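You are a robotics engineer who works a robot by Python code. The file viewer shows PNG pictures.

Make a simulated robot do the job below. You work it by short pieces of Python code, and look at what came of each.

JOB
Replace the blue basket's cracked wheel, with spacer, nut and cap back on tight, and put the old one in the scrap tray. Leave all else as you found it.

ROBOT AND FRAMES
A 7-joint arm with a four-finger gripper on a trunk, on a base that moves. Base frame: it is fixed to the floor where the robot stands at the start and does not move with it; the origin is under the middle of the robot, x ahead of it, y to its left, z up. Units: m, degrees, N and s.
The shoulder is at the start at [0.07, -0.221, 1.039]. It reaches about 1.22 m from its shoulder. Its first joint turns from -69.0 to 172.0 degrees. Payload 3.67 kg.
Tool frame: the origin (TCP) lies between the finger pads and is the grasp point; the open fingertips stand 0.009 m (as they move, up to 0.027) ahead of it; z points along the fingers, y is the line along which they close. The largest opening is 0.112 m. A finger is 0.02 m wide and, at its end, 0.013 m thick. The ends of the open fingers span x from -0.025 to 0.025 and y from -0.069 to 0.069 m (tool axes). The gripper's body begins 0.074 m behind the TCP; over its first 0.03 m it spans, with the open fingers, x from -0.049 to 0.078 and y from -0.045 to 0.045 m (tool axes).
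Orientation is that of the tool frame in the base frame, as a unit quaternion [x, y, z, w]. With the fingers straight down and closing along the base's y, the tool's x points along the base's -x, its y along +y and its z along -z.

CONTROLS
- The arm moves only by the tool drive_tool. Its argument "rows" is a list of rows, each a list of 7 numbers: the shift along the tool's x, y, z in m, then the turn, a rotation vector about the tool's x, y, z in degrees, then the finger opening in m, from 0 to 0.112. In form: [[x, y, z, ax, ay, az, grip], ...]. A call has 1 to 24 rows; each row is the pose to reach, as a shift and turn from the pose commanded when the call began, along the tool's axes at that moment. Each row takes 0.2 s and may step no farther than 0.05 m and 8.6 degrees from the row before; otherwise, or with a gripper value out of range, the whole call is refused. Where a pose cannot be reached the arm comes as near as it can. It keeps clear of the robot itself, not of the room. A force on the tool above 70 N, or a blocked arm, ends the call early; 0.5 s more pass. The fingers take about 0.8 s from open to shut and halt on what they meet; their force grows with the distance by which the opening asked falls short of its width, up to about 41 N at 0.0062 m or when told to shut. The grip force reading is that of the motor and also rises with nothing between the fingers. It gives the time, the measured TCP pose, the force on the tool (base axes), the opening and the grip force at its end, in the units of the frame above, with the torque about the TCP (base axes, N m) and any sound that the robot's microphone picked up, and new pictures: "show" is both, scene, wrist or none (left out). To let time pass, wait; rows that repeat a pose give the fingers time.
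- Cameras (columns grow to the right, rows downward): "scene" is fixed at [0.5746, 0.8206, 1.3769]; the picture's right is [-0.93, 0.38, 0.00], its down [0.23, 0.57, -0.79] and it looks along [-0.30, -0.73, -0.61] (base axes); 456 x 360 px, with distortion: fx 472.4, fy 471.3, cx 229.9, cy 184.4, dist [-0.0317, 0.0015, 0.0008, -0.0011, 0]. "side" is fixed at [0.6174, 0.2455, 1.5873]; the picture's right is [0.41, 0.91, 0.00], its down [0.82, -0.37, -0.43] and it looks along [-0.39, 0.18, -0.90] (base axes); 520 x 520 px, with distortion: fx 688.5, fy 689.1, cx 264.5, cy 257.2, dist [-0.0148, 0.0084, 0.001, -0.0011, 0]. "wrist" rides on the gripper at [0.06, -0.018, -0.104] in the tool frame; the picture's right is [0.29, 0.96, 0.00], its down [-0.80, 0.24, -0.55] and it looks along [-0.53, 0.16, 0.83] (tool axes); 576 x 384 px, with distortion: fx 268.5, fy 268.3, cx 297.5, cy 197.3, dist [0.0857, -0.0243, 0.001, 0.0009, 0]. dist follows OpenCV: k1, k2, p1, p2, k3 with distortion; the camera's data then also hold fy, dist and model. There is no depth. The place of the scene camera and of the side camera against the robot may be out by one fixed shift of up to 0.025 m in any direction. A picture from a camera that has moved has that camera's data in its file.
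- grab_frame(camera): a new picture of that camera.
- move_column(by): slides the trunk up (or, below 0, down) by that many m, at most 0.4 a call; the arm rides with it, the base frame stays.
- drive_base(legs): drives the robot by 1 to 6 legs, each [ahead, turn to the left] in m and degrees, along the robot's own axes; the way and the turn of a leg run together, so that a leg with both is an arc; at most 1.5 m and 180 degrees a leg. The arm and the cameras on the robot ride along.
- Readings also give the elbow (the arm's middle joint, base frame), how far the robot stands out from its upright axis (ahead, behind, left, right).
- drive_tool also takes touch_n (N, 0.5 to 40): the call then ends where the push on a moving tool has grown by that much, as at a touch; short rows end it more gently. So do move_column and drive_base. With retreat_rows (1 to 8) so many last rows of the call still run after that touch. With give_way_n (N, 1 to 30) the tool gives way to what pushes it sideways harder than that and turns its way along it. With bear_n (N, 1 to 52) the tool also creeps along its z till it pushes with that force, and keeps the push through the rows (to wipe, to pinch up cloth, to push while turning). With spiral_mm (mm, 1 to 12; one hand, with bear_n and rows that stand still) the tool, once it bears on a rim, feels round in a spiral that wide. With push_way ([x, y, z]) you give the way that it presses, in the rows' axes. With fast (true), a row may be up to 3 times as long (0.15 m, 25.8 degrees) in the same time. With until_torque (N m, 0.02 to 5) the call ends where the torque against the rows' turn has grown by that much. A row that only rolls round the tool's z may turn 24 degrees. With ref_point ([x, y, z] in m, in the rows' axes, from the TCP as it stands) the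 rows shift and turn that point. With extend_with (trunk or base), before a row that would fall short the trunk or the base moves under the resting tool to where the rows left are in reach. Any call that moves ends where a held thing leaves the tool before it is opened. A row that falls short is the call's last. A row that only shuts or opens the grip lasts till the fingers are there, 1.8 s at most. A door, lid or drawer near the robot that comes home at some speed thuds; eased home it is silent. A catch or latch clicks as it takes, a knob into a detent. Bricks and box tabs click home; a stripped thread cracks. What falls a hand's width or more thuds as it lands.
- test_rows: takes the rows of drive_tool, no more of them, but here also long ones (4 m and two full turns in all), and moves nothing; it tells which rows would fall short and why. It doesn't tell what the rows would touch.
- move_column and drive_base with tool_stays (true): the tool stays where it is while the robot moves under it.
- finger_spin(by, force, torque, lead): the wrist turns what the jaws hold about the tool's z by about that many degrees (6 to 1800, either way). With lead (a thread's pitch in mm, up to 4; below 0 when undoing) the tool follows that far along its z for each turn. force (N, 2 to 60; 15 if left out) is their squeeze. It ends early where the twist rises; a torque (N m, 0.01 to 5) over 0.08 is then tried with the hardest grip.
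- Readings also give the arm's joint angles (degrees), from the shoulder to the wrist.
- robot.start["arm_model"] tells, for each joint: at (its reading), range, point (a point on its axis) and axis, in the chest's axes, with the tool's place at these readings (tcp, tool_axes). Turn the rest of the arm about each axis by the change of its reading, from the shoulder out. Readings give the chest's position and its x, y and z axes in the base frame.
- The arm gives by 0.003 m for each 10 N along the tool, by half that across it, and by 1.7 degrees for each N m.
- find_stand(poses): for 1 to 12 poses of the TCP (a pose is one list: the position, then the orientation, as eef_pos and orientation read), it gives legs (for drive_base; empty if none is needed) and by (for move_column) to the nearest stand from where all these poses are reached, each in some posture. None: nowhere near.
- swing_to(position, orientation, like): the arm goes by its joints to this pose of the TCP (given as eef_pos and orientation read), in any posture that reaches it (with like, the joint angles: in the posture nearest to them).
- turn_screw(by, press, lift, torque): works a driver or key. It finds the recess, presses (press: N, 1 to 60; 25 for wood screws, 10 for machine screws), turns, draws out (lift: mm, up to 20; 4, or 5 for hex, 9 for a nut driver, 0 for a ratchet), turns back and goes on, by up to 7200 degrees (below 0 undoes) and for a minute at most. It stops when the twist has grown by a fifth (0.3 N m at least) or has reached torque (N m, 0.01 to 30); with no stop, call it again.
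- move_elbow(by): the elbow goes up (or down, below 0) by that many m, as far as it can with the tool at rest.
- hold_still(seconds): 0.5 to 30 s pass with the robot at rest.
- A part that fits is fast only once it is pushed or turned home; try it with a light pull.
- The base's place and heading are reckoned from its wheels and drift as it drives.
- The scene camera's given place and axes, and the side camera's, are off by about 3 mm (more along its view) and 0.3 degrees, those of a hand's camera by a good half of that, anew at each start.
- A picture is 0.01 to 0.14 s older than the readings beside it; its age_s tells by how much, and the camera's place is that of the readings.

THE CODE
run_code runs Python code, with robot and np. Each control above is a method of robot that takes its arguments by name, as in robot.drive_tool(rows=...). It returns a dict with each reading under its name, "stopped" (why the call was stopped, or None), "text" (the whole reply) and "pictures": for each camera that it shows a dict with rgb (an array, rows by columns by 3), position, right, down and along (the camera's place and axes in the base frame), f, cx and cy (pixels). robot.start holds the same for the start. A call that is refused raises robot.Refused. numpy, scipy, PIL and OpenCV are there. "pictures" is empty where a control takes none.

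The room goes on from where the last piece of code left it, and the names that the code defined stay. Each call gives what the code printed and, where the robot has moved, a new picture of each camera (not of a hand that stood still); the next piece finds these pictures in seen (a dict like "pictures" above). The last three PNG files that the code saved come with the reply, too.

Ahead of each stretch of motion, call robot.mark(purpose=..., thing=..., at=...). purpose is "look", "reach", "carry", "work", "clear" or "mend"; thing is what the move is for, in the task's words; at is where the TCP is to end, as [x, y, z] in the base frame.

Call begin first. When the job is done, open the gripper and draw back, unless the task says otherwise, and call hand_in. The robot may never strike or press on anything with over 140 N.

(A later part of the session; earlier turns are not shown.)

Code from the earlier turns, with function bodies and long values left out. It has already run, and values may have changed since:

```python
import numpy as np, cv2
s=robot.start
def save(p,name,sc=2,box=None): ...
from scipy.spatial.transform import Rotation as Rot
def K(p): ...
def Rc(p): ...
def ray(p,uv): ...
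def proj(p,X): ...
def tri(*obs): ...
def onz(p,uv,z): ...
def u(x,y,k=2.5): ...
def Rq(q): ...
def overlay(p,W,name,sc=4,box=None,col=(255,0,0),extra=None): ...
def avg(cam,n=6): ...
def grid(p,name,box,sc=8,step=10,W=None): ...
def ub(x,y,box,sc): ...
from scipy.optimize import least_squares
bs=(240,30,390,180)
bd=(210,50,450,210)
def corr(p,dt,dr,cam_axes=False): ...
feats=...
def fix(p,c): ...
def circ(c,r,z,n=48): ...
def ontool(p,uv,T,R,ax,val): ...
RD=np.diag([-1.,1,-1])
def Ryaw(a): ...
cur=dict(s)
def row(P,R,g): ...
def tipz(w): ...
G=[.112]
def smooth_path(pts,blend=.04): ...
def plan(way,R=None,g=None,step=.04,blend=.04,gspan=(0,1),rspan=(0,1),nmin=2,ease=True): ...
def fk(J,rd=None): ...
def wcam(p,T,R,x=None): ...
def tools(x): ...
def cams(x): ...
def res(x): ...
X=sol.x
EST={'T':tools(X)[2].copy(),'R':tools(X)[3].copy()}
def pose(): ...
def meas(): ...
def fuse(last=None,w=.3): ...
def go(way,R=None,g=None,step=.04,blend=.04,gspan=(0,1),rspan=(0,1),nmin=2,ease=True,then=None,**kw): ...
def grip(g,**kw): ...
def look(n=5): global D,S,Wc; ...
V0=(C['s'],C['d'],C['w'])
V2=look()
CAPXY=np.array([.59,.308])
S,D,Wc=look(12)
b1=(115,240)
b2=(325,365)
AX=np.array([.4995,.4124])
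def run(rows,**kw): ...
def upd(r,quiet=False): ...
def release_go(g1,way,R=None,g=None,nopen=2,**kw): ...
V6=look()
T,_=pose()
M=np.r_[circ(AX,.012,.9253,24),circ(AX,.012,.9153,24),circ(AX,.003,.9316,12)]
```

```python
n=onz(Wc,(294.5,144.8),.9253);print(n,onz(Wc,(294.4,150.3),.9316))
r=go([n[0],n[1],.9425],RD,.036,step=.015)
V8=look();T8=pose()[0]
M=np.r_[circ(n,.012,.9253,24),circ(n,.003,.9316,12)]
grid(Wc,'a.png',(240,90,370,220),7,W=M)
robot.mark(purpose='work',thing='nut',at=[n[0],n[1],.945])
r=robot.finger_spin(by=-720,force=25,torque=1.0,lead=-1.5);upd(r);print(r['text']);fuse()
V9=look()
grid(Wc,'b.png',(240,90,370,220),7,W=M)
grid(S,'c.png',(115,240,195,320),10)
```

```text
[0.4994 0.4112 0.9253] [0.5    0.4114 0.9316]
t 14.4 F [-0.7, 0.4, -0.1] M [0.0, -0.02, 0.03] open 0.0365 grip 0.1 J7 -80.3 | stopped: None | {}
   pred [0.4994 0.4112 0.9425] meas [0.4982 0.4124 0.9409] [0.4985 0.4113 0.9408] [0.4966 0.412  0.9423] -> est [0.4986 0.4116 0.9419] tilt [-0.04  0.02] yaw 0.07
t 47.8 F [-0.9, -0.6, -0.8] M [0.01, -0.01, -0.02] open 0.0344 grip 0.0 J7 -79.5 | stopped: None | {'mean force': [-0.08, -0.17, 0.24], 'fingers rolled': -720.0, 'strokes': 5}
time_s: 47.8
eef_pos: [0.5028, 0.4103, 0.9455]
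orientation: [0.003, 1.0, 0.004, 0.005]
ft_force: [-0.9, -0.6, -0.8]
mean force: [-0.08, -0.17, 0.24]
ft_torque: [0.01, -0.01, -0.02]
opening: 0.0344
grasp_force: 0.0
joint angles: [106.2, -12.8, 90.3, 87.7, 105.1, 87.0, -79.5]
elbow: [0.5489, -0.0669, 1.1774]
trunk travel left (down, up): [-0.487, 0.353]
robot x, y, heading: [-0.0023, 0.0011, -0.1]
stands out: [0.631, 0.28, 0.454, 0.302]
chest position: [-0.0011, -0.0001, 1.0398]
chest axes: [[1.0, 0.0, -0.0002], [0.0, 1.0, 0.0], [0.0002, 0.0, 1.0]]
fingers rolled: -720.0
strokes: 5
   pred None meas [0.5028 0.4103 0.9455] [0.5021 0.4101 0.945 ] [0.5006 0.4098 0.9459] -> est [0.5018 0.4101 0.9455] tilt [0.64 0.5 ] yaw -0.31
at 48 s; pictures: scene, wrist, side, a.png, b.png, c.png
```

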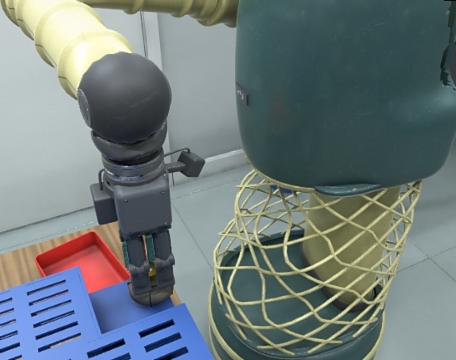

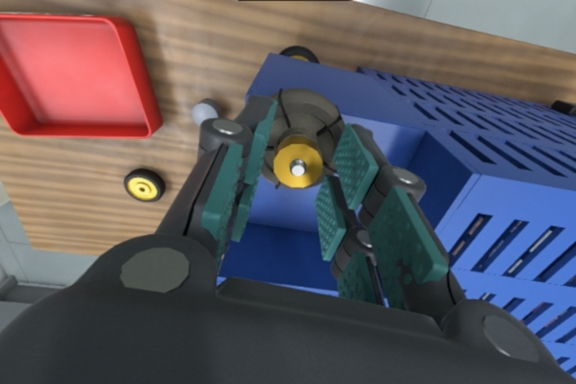

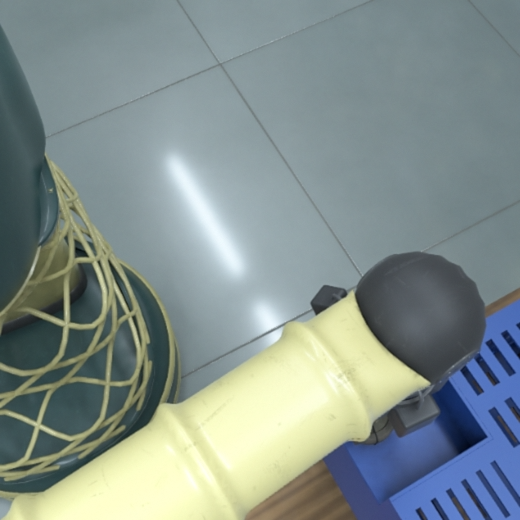

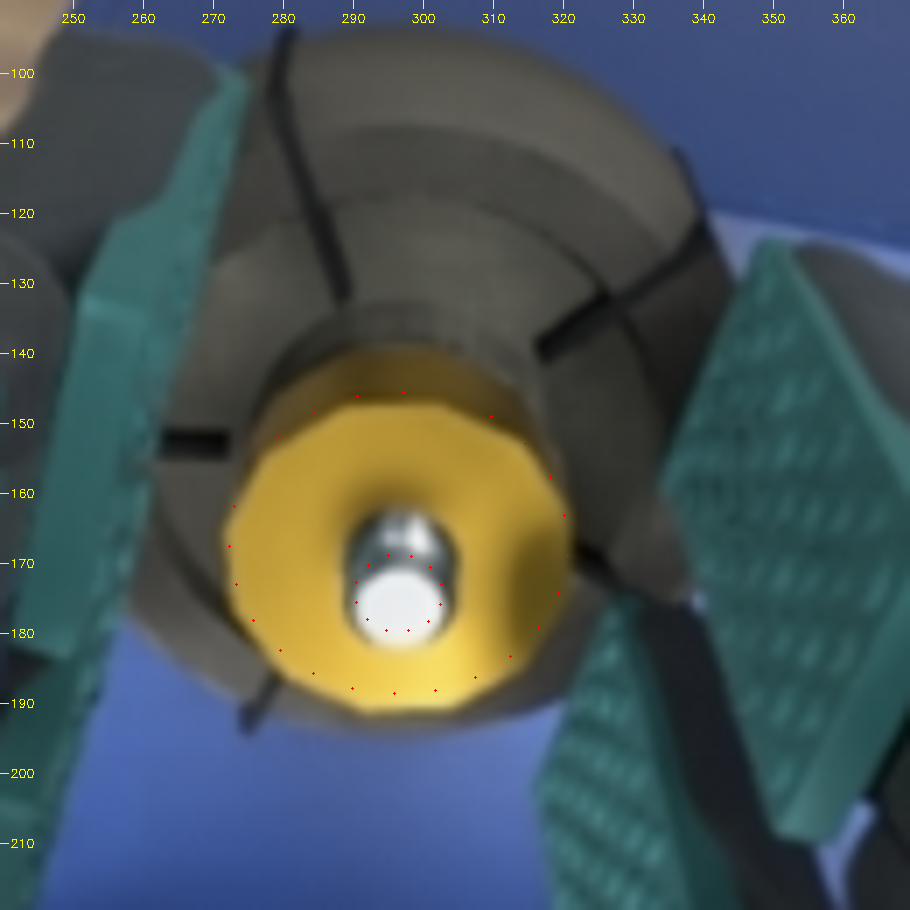

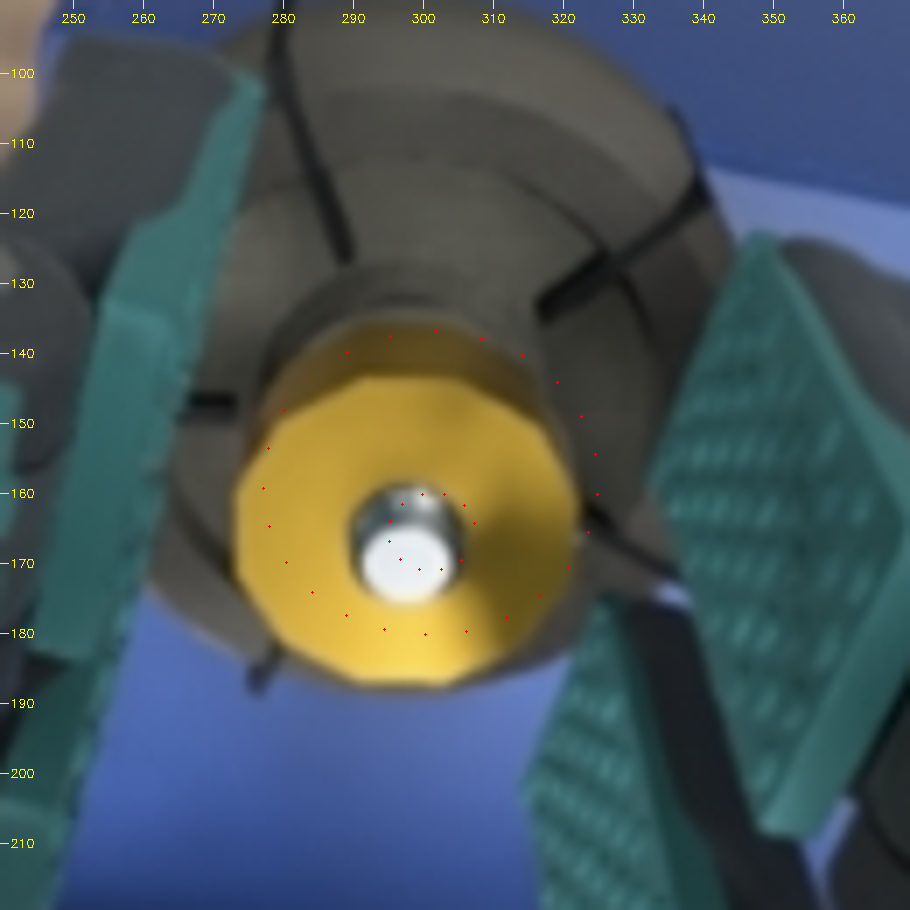

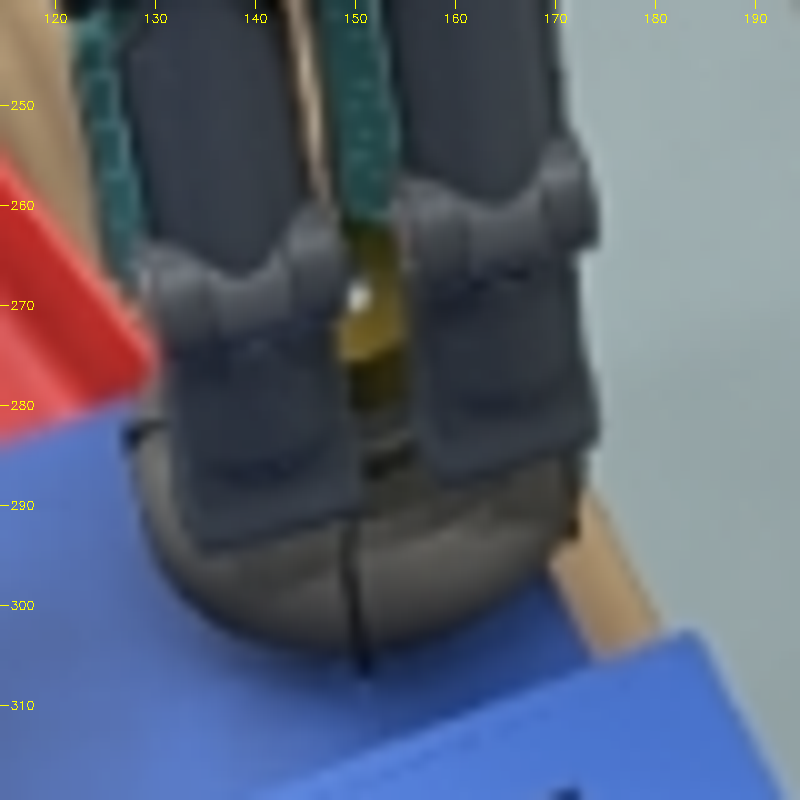

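```python
n=onz(Wc,(297.8,165.3),.9278);print(n,onz(Wc,(297.7,170.2),.9316))
def shift(pa,pb,box):
    a=cv2.cvtColor(pa['rgb'],cv2.COLOR_RGB2GRAY).astype(np.float32);b=cv2.cvtColor(pb['rgb'],cv2.COLOR_RGB2GRAY).astype(np.float32)
    x0,y0,x1,y1=box;t=a[y0:y1,x0:x1]
    m=cv2.matchTemplate(cv2.copyMakeBorder(b,15,15,15,15,cv2.BORDER_REPLICATE)[y0:y1+30,x0:x1+30],t,cv2.TM_CCOEFF_NORMED);_,mv,_,l=cv2.minMaxLoc(m)
    Wm=np.array([[1,0,x0+l[0]-15],[0,1,y0+l[1]-15]],np.float32)
    try: mv,Wm=cv2.findTransformECC(t,b,Wm,cv2.MOTION_TRANSLATION,(3,50,1e-5),None,1)
    except Exception as e: pass
    return Wm[:,2]-[x0,y0],mv
def basket(V):
    out=[]
    for box in((140,318,195,352),(28,290,85,345)):
        d,mv=shift(V0[0],V[0],box);c=np.array([box[0]+box[2],box[1]+box[3]])/2
        out.append((onz(V0[0],c+d,.937)-onz(V0[0],c,.937))[:2]);print('basket at',onz(V0[0],c,.937)[:2],'moved',out[-1],round(mv,3))
    return out
for V in(V2,V8,V9):basket(V)
r=go([n[0],n[1],.945],RD,nmin=1,ease=False)
V10=look();M=np.r_[circ(n,.012,.9278,24),circ(n,.003,.9316,12)];grid(Wc,'a.png',(240,90,370,220),7,W=M)
r=robot.finger_spin(by=-1080,force=15,lead=-1.25);upd(r);fuse()
V11=look();basket(V11)
grid(Wc,'b.png',(240,90,370,220),7,W=M)
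grid(S,'c.png',(115,240,195,320),10)
```

```text
[0.5016 0.4102 0.9278] [0.5023 0.4103 0.9316]
basket at [0.5077 0.5207] moved [-0.0001  0.0001] 0.992
basket at [0.6167 0.4529] moved [-0.      0.0001] 0.997
basket at [0.5077 0.5207] moved [-0.      0.0001] 0.993
basket at [0.6167 0.4529] moved [-0.      0.0001] 0.997
basket at [0.5077 0.5207] moved [ 0.0016 -0.0014] 0.989
basket at [0.6167 0.4529] moved [ 0.002  -0.0007] 0.991
t 48.4 F [0.1, 0.6, -0.1] M [-0.03, 0.03, 0.03] open 0.0344 grip 0.0 J7 -80.2 | stopped: None | {}
   pred [0.5016 0.4102 0.945 ] meas [0.5024 0.4108 0.9452] [0.5021 0.411  0.9437] [0.5001 0.4108 0.9459] -> est [0.5016 0.4105 0.945 ] tilt [-0.04  0.01] yaw 0.0
t 80.1 F [0.0, -0.4, -0.5] M [0.01, 0.03, -0.01] open 0.0224 grip 40.8 J7 -150.6 | stopped: it has come off its thread and is still held | {'fingers rolled': -790.0, 'strokes': 5}
   pred None meas [0.5071 0.4078 0.9535] [0.5064 0.4097 0.953 ] [0.5042 0.4088 0.9545] -> est [0.5059 0.4088 0.9536] tilt [-0.54  0.17] yaw 70.8
basket at [0.5077 0.5207] moved [ 0.0039 -0.0033] 0.987
basket at [0.6167 0.4529] moved [ 0.0048 -0.0018] 0.981
at 80 s; pictures: scene, wrist, side, a.png, b.png, c.png
```

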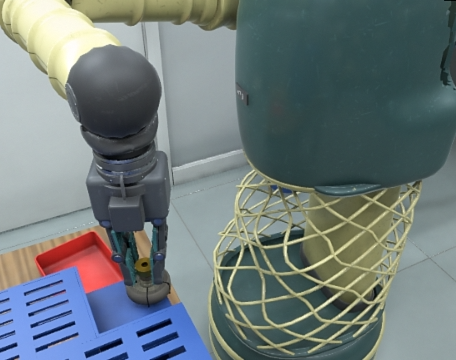

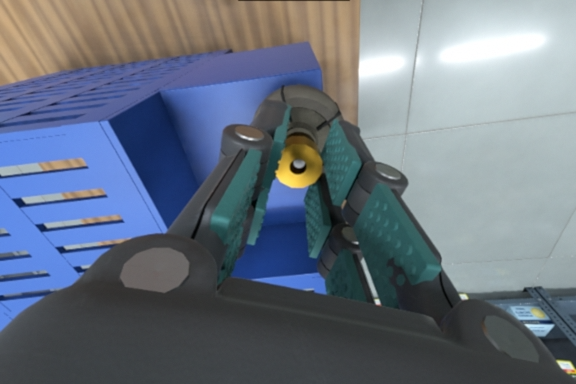

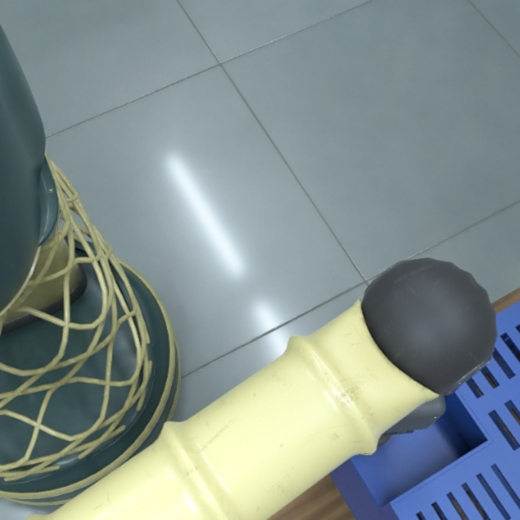

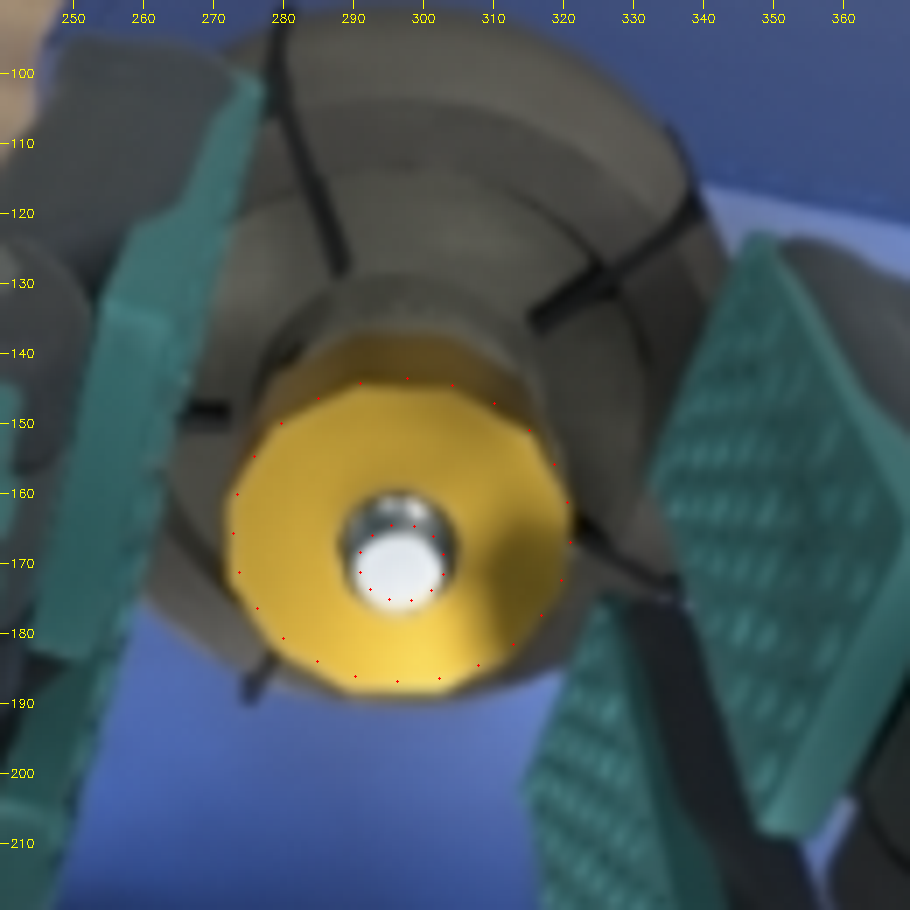

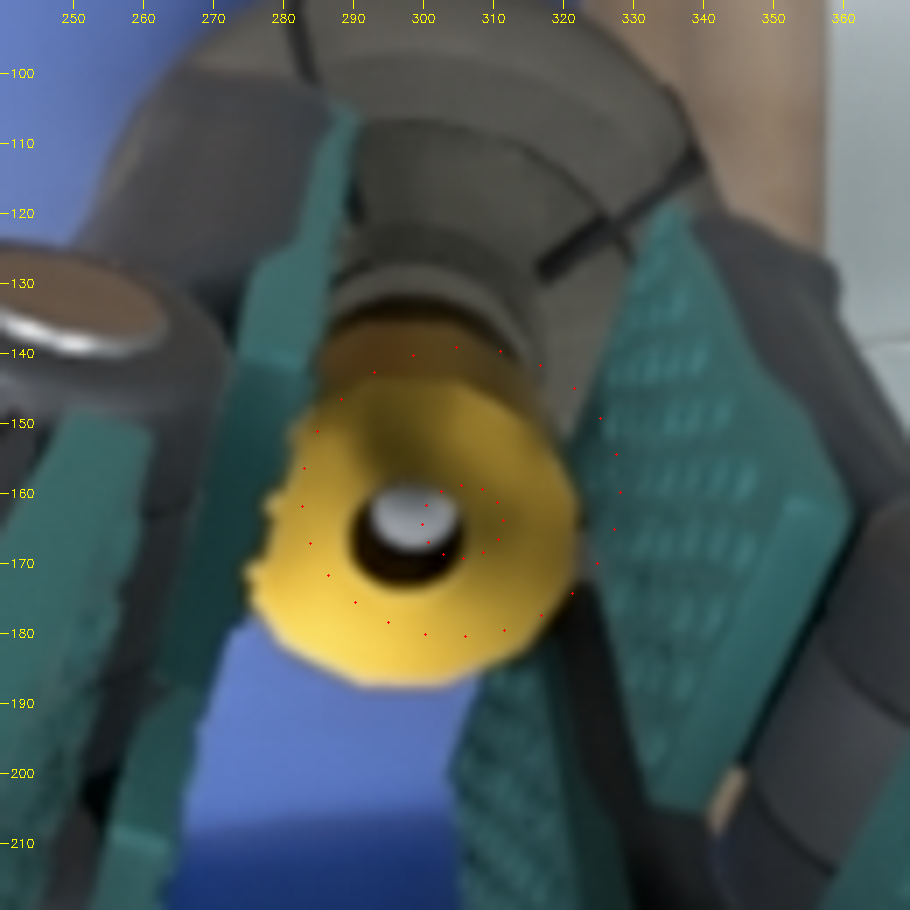

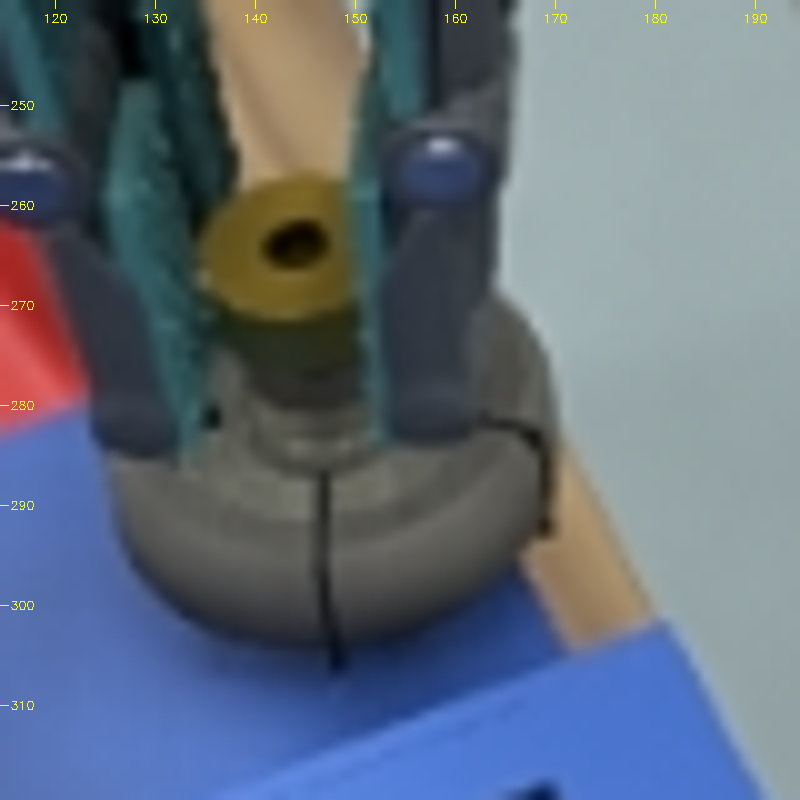

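```python
NUTXY=np.array([.53,.298])
robot.mark(purpose='carry',thing='nut',at=[*NUTXY,.686])
T,R=pose()
# slow straight lift first, then the arc
def lift_rows(h,n,g): 
    T,R=pose();return [row(T+[0,0,h*((i+1)/n)**1.5],R,g) for i in range(n)]
def plan_from(T1,way,R=None,g=None,**kw):
    T,Rn=pose();EST['T']=np.array(T1,float);rows=plan(way,R,g,**kw);EST['T']=T
    d=Rn.T@(np.array(T1)-T);return [[*map(float,np.array(q[:3])+d),*q[3:]] for q in rows]
rows=lift_rows(.012,2,0.)+plan_from(T+[0,0,.012],[[T[0],T[1],1.0],[*NUTXY,1.0],[*NUTXY,.697]],RD,blend=[.02,.05],step=.045,rspan=(0,.8))
print(len(rows));r=run(rows)
V12=look()
r=go([*NUTXY,.678],RD,step=.003,ease=False,touch_n=2.5)
NUT_T=pose()[0]
V13=look(10);basket(V13);grid(Wc,'a.png',(220,80,400,280),5)
grid(S,'b.png',(122,254,174,308),18,5);grid(D,'c.png',(333,382,401,450),14,5)
```

```text
16
t 83.7 F [0.0, 0.7, -0.6] M [-0.02, 0.04, -0.04] open 0.0364 grip 0.0 J7 -78.6 | stopped: None | {}
   pred [0.53  0.298 0.697] meas [0.5287 0.2991 0.6967] [0.5308 0.2988 0.6951] [0.53   0.2987 0.697 ] -> est [0.5299 0.2987 0.6964] tilt [-0.09 -0.09] yaw 0.15
t 85.3 F [-0.4, -0.1, 0.7] M [0.02, 0.0, 0.0] open 0.0364 grip 0.1 J7 -78.6 | stopped: stopped in row 5: the force on the tool changed by as much as was asked; the commanded pose now lies on the row's line, as far along as the tool got | {}
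   pred None meas [0.5302 0.2962 0.6869] [0.5316 0.2973 0.6859] [0.5303 0.2975 0.6878] -> est [0.5307 0.297  0.6869] tilt [-0.04 -0.12] yaw 0.21
basket at [0.5077 0.5207] moved [ 0.004  -0.0033] 0.992
basket at [0.6167 0.4529] moved [ 0.0048 -0.0017] 0.981
at 85 s; pictures: scene, wrist, side, a.png, b.png, c.png
```

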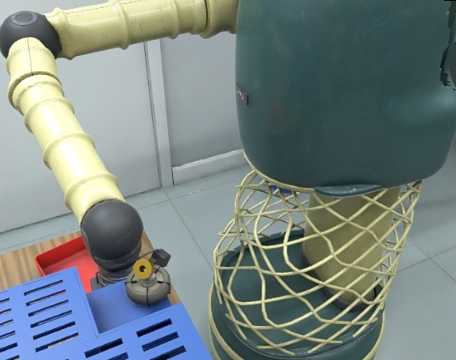

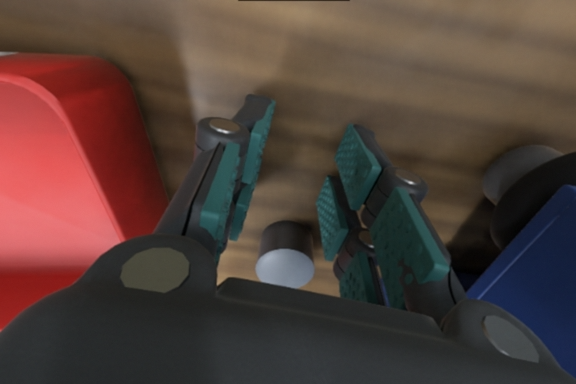

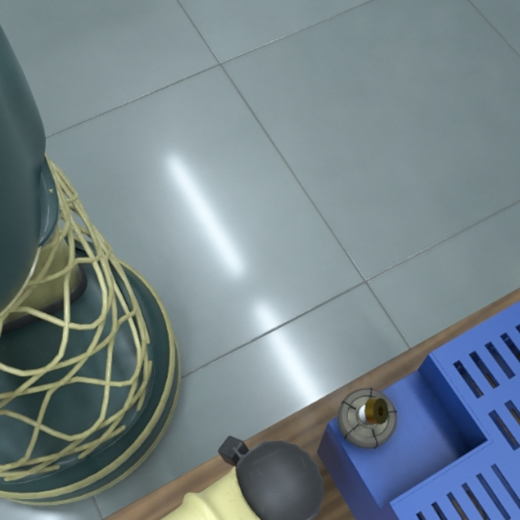

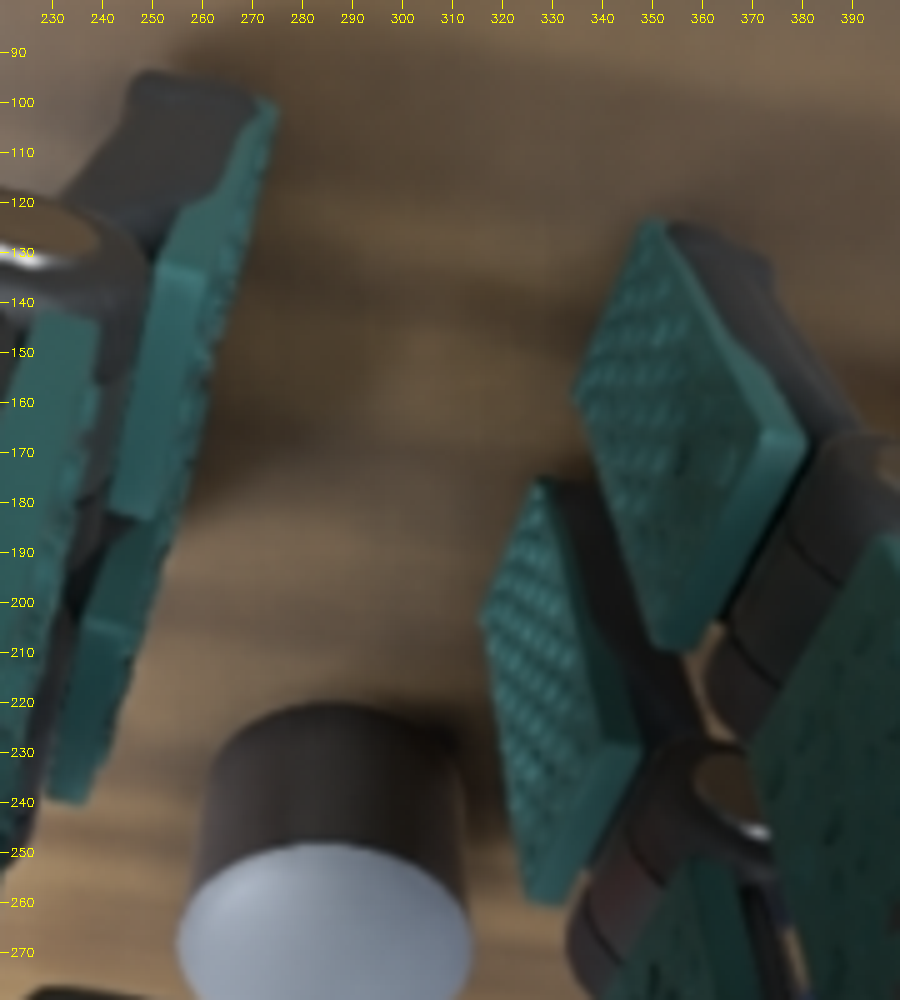

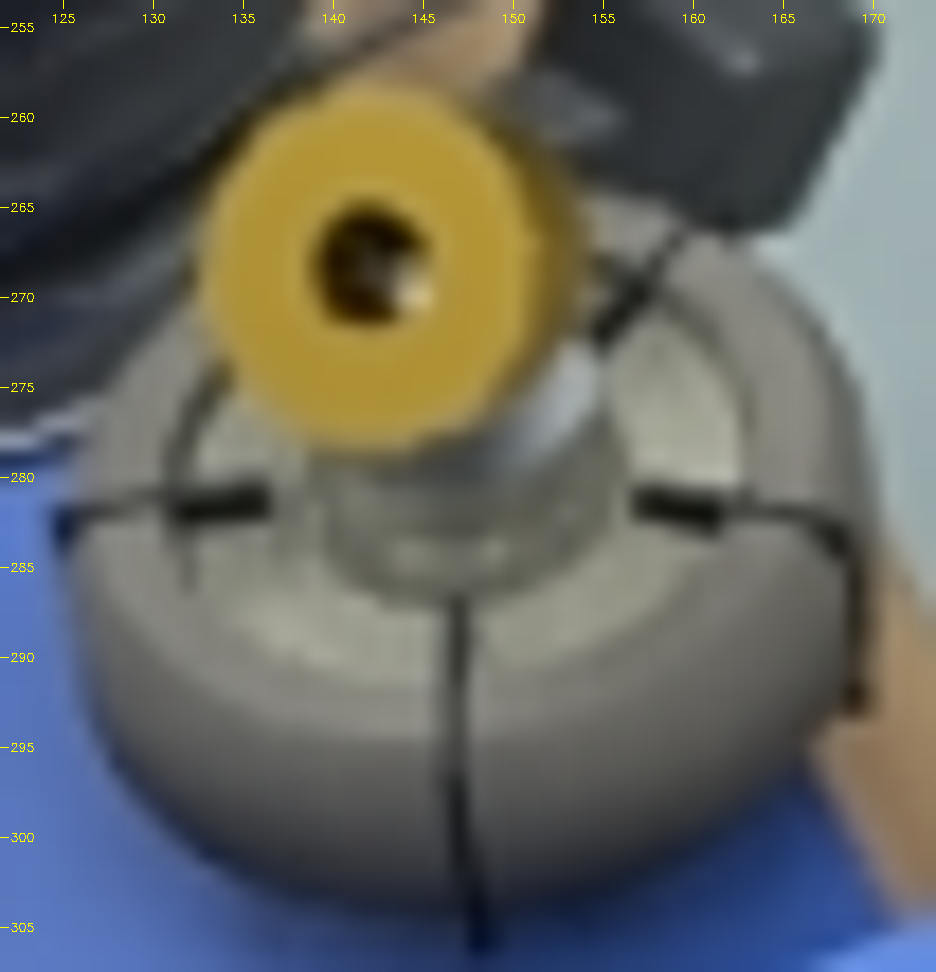

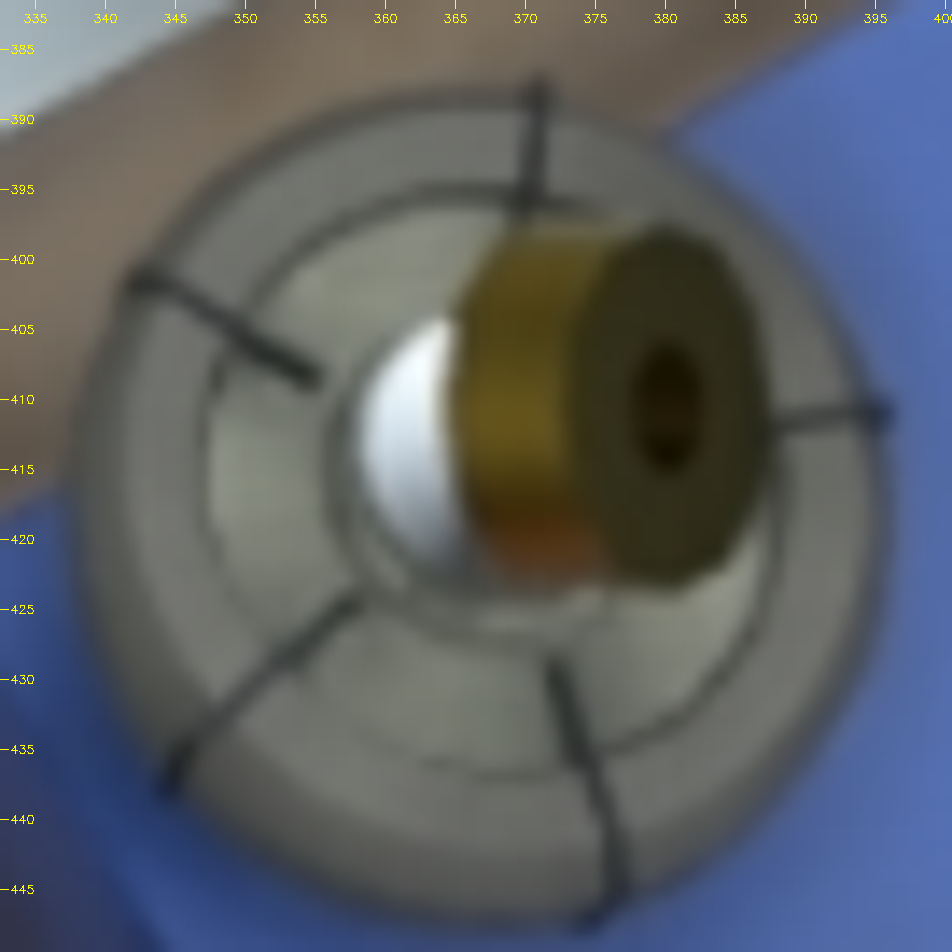

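```python
TABLE=pose()[0][2]-tipz(.0364);print('table',TABLE)
b1=(122,254);b2=(333,382)
cs=ub(370,266,b1,18);cd=ub(668,409,b2,14)
c0=tri((S,cs),(D,cd));print(c0)
es=[ub(x,y,b1,18) for x,y in((198,270),(222,175),(275,115),(380,84),(460,108),(515,170),(538,260),(520,345),(455,425),(370,453),(290,432),(225,360))]
ed=[ub(x,y,b2,14) for x,y in((668,224),(722,250),(755,315),(771,410),(760,500),(725,570),(672,596),(620,570),(583,500),(566,410),(578,320),(615,250))]
def frame(nv):
    a=np.cross([0,0,1.],nv);a/=np.linalg.norm(a);return a,np.cross(nv,a)
def nvec(t,p): return np.array([np.sin(t)*np.cos(p),np.sin(t)*np.sin(p),np.cos(t)])
def rs(x):
    nv=nvec(x[3],x[4]);r=[]
    for p,E in((S,es),(D,ed)):
        a,b=frame(nv);th=np.linspace(0,2*np.pi,720);Q=proj(p,x[:3]+x[5]*(np.outer(np.cos(th),a)+np.outer(np.sin(th),b))).astype(np.float32)
        r+=[cv2.pointPolygonTest(Q,(float(e[0]),float(e[1])),True) for e in E]
    return r
so=least_squares(rs,[*c0[0],.7,1.3,.0122],diff_step=1e-4,x_scale=[.001]*3+[.05,.05,.001]);x=so.x;print(x[:3],np.degrees(x[3:5]),x[5],np.round(so.fun,1))
NV=nvec(x[3],x[4]);NTOP=x[:3];NC=NTOP-.005*NV;print('centre',NC,NV)
print('wheel',tri((S,ub(455,478,b1,18)),(D,ub(490,488,b2,14))),onz(D,ub(490,488,b2,14),.906))
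a,b=frame(NV);th=np.linspace(0,2*np.pi,25);ring=x[5]*(np.outer(np.cos(th),a)+np.outer(np.sin(th),b))
AX=onz(D,ub(490,488,b2,14),.906)[:2]
M=np.r_[NTOP+ring,NTOP-.01*NV+ring,circ(AX,.01,.9153,24),circ(AX,.003,.9316,12)]
print('lowest',(NTOP-.01*NV+ring)[np.argmin(ring[:,2])])
grid(S,'b.png',(122,254,174,308),18,5,W=M);grid(D,'c.png',(333,382,401,450),14,5,W=M)
# hand's side box, from the start pictures
Ta,Ra=tools(X)[:2]
print('box lower outer corners',[Ra.T@(tri((V0[0],a_),(V0[1],b_))[0]-Ta) for a_,b_ in((ub(143,75,bs,7),ub(682,330,bd,5)),(ub(232,128,bs,7),ub(868,262,bd,5)),(u(690,40),ub(908,100,bd,5)))])
```

```text
table 0.6599580001943485
(array([0.5101, 0.415 , 0.9358]), [0.00011308151807964129, 0.0001130815180796912])
[0.5102 0.4151 0.9359] [49.0852 52.4201] 0.012444859882096768 [-0.2 -0.1 -0.  -0.  -0.2 -0.   0.2  0.2  0.  -0.3 -0.3 -0.1  0.1 -0.1
  0.1  0.1  0.1  0.2  0.3  0.1  0.1 -0.1 -0.1  0. ]
centre [0.5079 0.4121 0.9327] [0.4609 0.5989 0.6549]
wheel (array([0.5057, 0.4085, 0.9051]), [0.0003399254398874993, 0.00033992543988729687]) [0.5055 0.4083 0.906 ]
lowest [0.5105 0.4156 0.92  ]
box lower outer corners [array([-0.0464, -0.0134, -0.0818]), array([-0.0471,  0.0145, -0.0839]), array([-0.0461,  0.0157, -0.1141])]
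at 85 s; pictures: b.png, c.png
```

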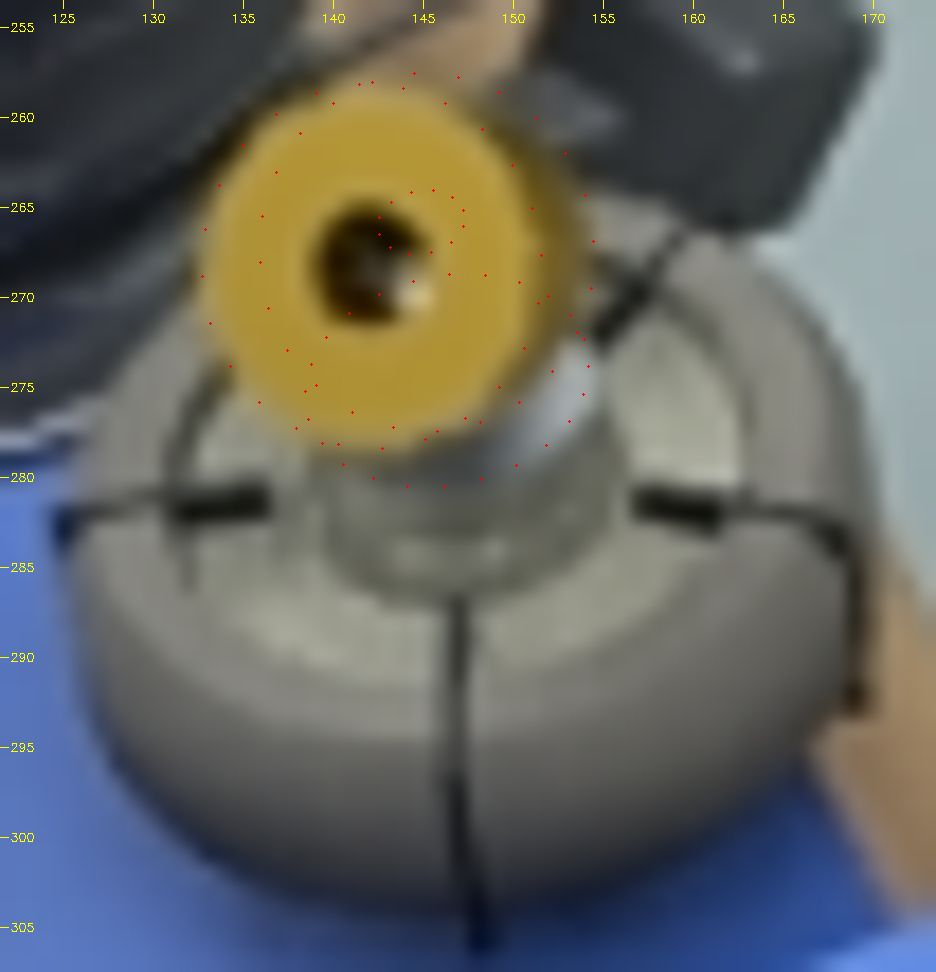

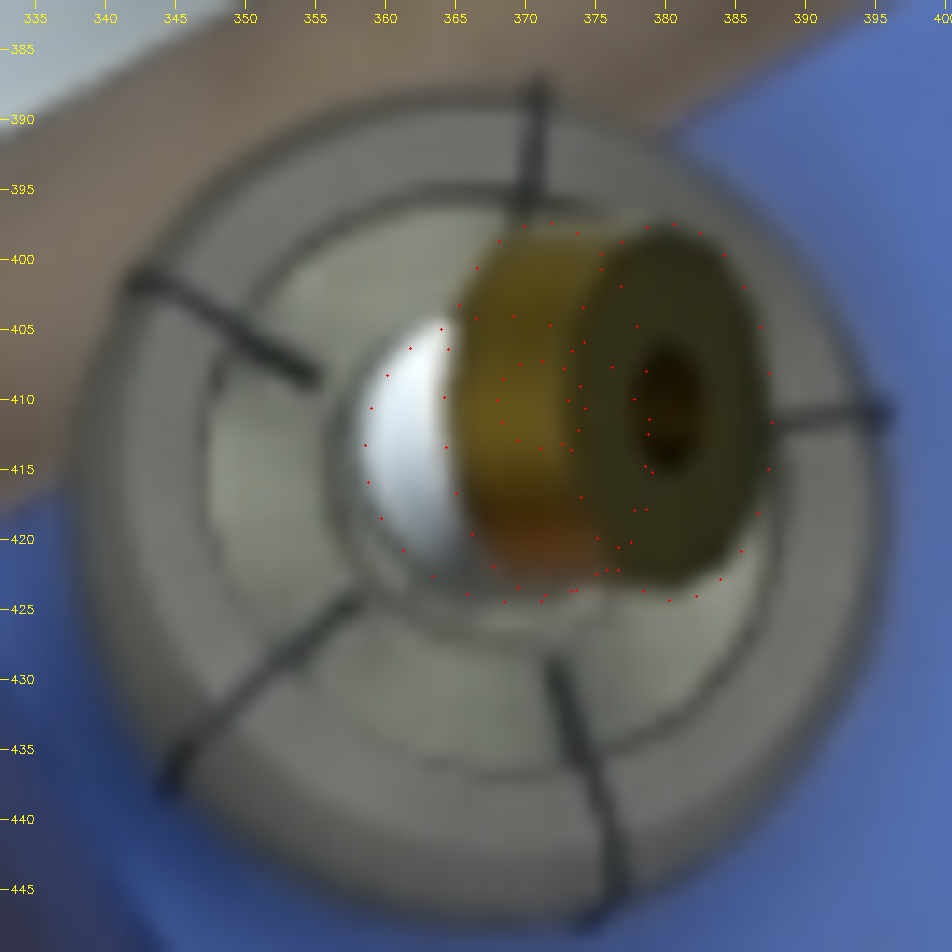

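```python
_run=run
def run(rows,release=False,**kw):
    if cur['grasp_force']>3 and not release:
        assert max(q[6] for q in rows)<cur['opening']-.001,'rows would let go'
    return _run(rows,**kw)
def let_go(g): return run([[0,0,0,0,0,0,g]],release=True)
az=np.degrees(x[4]);taxis=np.array([-np.sin(x[4]),np.cos(x[4]),0])
def Rlean(l): return Rot.from_rotvec(taxis*np.radians(l)).as_matrix()@Ryaw(az)
for l in(15,25,30,35,42,49):
    R=Rlean(l);P=NC-R[:,2]*(.0268-.006)
    print(l,R[:,2],robot.test_rows(rows=[row([.53,.298,1.0],RD,.044),row(P-R[:,2]*.05,R,.044),row(P,R,.044)])['text'])
```

```text
15 [-0.1578 -0.2051 -0.9659] every row is in reach
25 [-0.2577 -0.3349 -0.9063] would fall short: row 2, 3 (row 2: the arm would meet the robot's body; short by 0.016 m and 7.0 degrees; the last pose is in reach with the trunk moved by 0.1 m; with extend_with the robot looks for a place from which the rows are in reach)
30 [-0.3049 -0.3963 -0.866 ] would fall short: row 2, 3 (row 2: the arm would meet the robot's body; short by 0.027 m and 12.0 degrees; no clear posture reaches the last pose from here; it does with the tool turned by [8.0, 10.0, -7.0] degrees about the base axes; with extend_with the robot looks for a place from which the rows are in reach)
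35 [-0.3498 -0.4546 -0.8192] would fall short: row 2, 3 (row 2: the arm would meet the robot's body; short by 0.035 m and 15.0 degrees; no clear posture reaches the last pose from here; it does with the tool turned by [8.0, 10.0, -9.0] degrees about the base axes; with extend_with the robot looks for a place from which the rows are in reach)
42 [-0.4081 -0.5303 -0.7431] would fall short: row 2, 3 (row 2: joint 2, 6 at its end (1 is at the shoulder); short by 0.045 m and 20.0 degrees; no clear posture reaches the last pose from here; it does with the tool turned by [14.0, 18.0, -20.0] degrees about the base axes; with extend_with the robot looks for a place from which the rows are in reach)
49 [-0.4603 -0.5981 -0.6561] would fall short: row 2, 3 (row 2: the arm would meet the robot's body; short by 0.057 m and 26.0 degrees; no clear posture reaches the last pose from here; it does with the tool turned by [25.0, -2.0, -16.0] degrees about the base axes; with extend_with the robot looks for a place from which the rows are in reach)
at 85 s; pictures: scene, wrist, side
```

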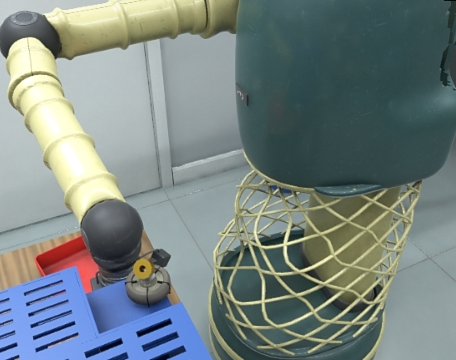

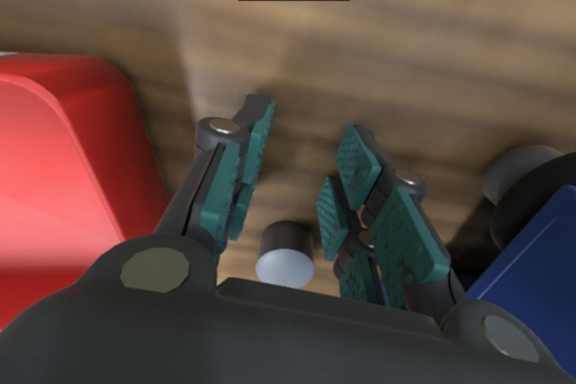

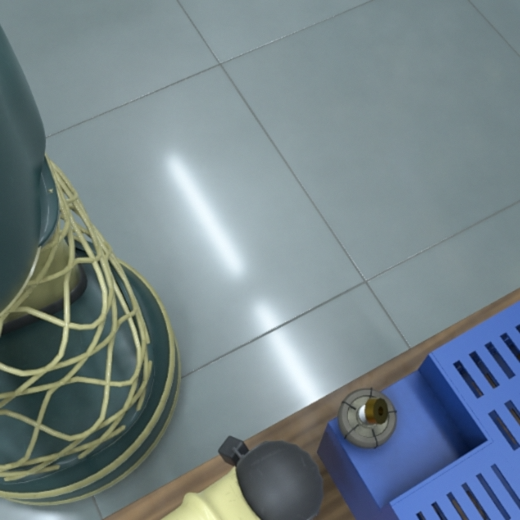

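```python
Rg=Rlean(14);Pg=NC-Rg[:,2]*(.0268-.0065)
robot.mark(purpose='mend',thing='nut',at=list(map(float,Pg)))
T,_=pose();G[0]=.0364
rows=plan([[T[0],T[1],1.02],Pg-Rg[:,2]*.07,Pg-Rg[:,2]*.028],Rg,.046,blend=[.06,.025],step=.045,rspan=(.35,.9),gspan=(.2,.8))
print(len(rows),robot.test_rows(rows=rows)['text'])
r=run(rows)
V14=look();M=np.r_[NTOP+ring,NTOP-.01*NV+ring]
grid(Wc,'a.png',(240,80,370,210),8,W=M);grid(S,'b.png',(105,220,195,310),10,W=M)
```

```text
15 every row is in reach
t 88.8 F [-0.4, 0.1, -0.2] M [0.02, -0.01, 0.0] open 0.0466 grip 0.0 J7 -139.5 | stopped: None | {}
   pred [0.515  0.4214 0.9795] meas [0.5127 0.4216 0.9819] [0.5146 0.4199 0.9794] [0.5127 0.4202 0.9806] -> est [0.5137 0.4207 0.9804] tilt [ -8.41 -10.96] yaw 52.19
at 89 s; pictures: scene, wrist, side, a.png, b.png
```

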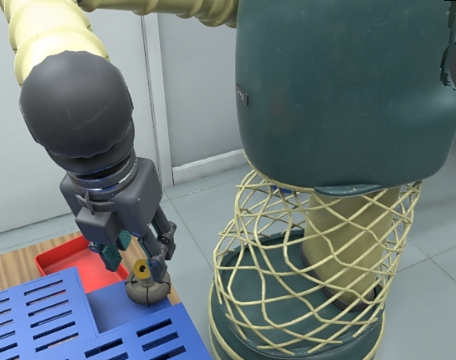

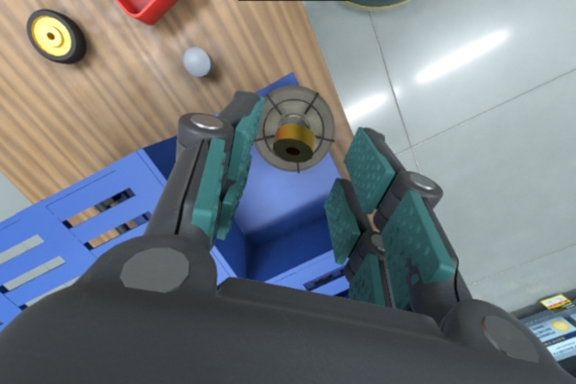

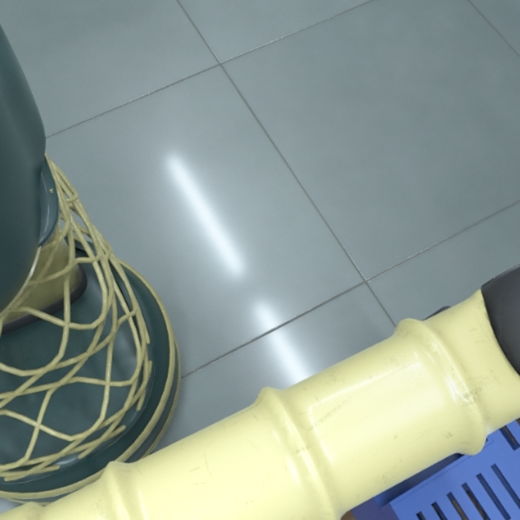

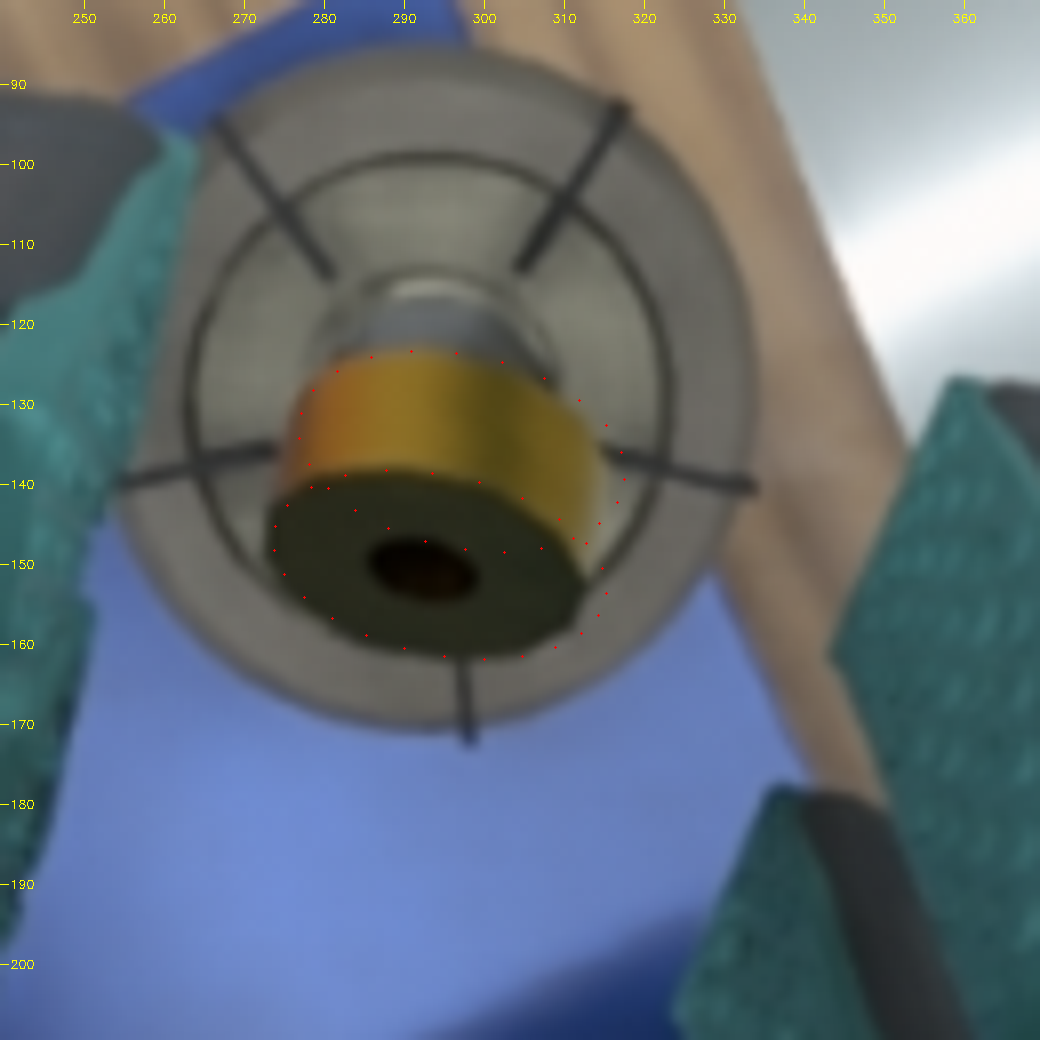

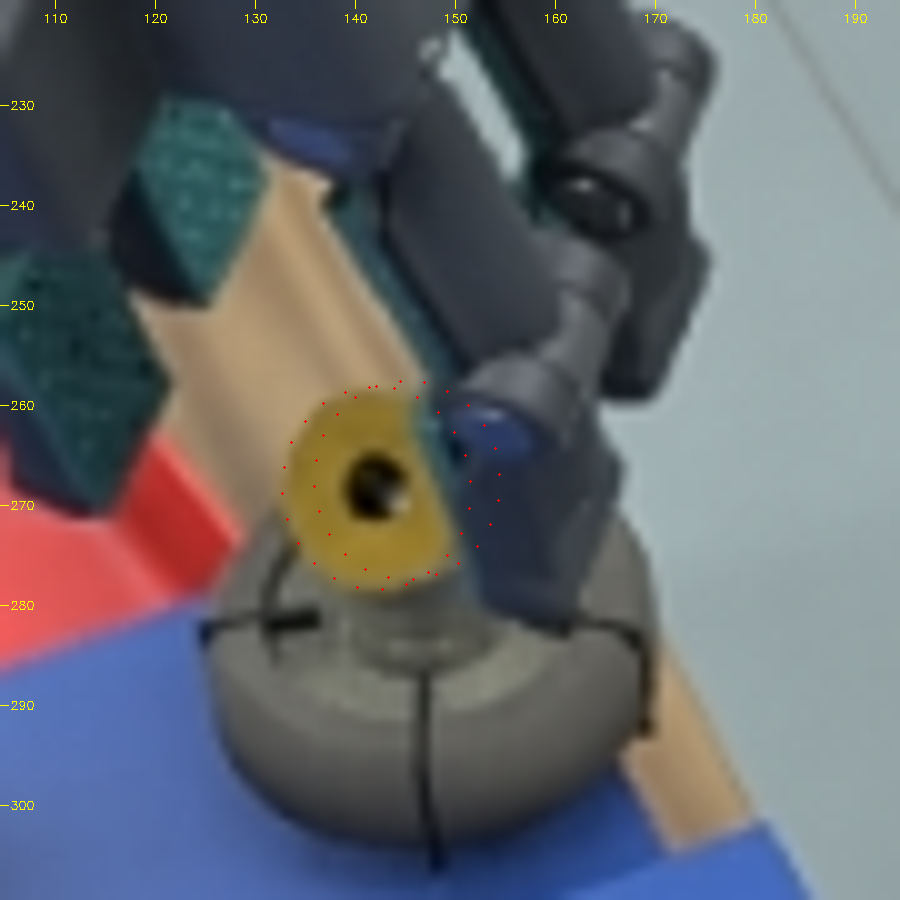

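```python
o,d=ray(Wc,(292.4,150.5));NT2=o+d*((NTOP-o)@d);dl=NT2-NTOP;print(dl)
print('held nut in tool',ontool(V11[2],(297.8,165.8),V11[2]['T'],V11[2]['R'],2,.0173))
r=go(Pg+dl,Rg,.036,step=.012,gspan=(.5,1))
V15=look();grid(Wc,'a.png',(240,90,370,220),6,W=M+dl)
r=grip(0.)
V16=look();grid(Wc,'b.png',(240,90,370,220),6,W=M+dl)
if .018<r['opening']<.027:
    T,R=pose();r=go(T-R[:,2]*.025,None,0.,step=.012)
    V17=look();grid(S,'c.png',(105,220,195,310),10)
```

```text
[ 0.001  -0.0007 -0.0001]
held nut in tool [0.0003 0.     0.0173]
t 89.8 F [0.2, 0.1, 0.0] M [0.03, 0.01, 0.01] open 0.036 grip 0.1 J7 -139.3 | stopped: None | {}
   pred [0.5119 0.4153 0.9523] meas [0.511  0.4167 0.951 ] [0.5126 0.4165 0.9508] [0.5124 0.4163 0.9522] -> est [0.5119 0.4159 0.9518] tilt [ -8.43 -11.01] yaw 52.52
t 90.4 F [-0.3, 0.0, 0.7] M [0.01, 0.02, 0.01] open 0.024 grip 40.4 J7 -139.3 | stopped: None | {'mean force': [-0.49, 0.68, 0.29]}
   pred [0.5119 0.4159 0.9518] meas [0.512  0.415  0.9523] [0.5131 0.4156 0.9518] [0.5123 0.4158 0.9524] -> est [0.5122 0.4157 0.952 ] tilt [ -8.42 -11.03] yaw 52.57
t 91.6 F [0.1, -0.2, -0.5] M [0.02, -0.02, -0.02] open 0.024 grip 40.6 J7 -140.2 | stopped: None | {}
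   pred [0.5159 0.4205 0.9762] meas [0.5165 0.4213 0.977 ] [0.5163 0.4215 0.9749] [0.5159 0.4207 0.9759] -> est [0.516  0.4208 0.9761] tilt [ -8.44 -11.03] yaw 52.58
at 92 s; pictures: scene, wrist, side, a.png, b.png, c.png
```

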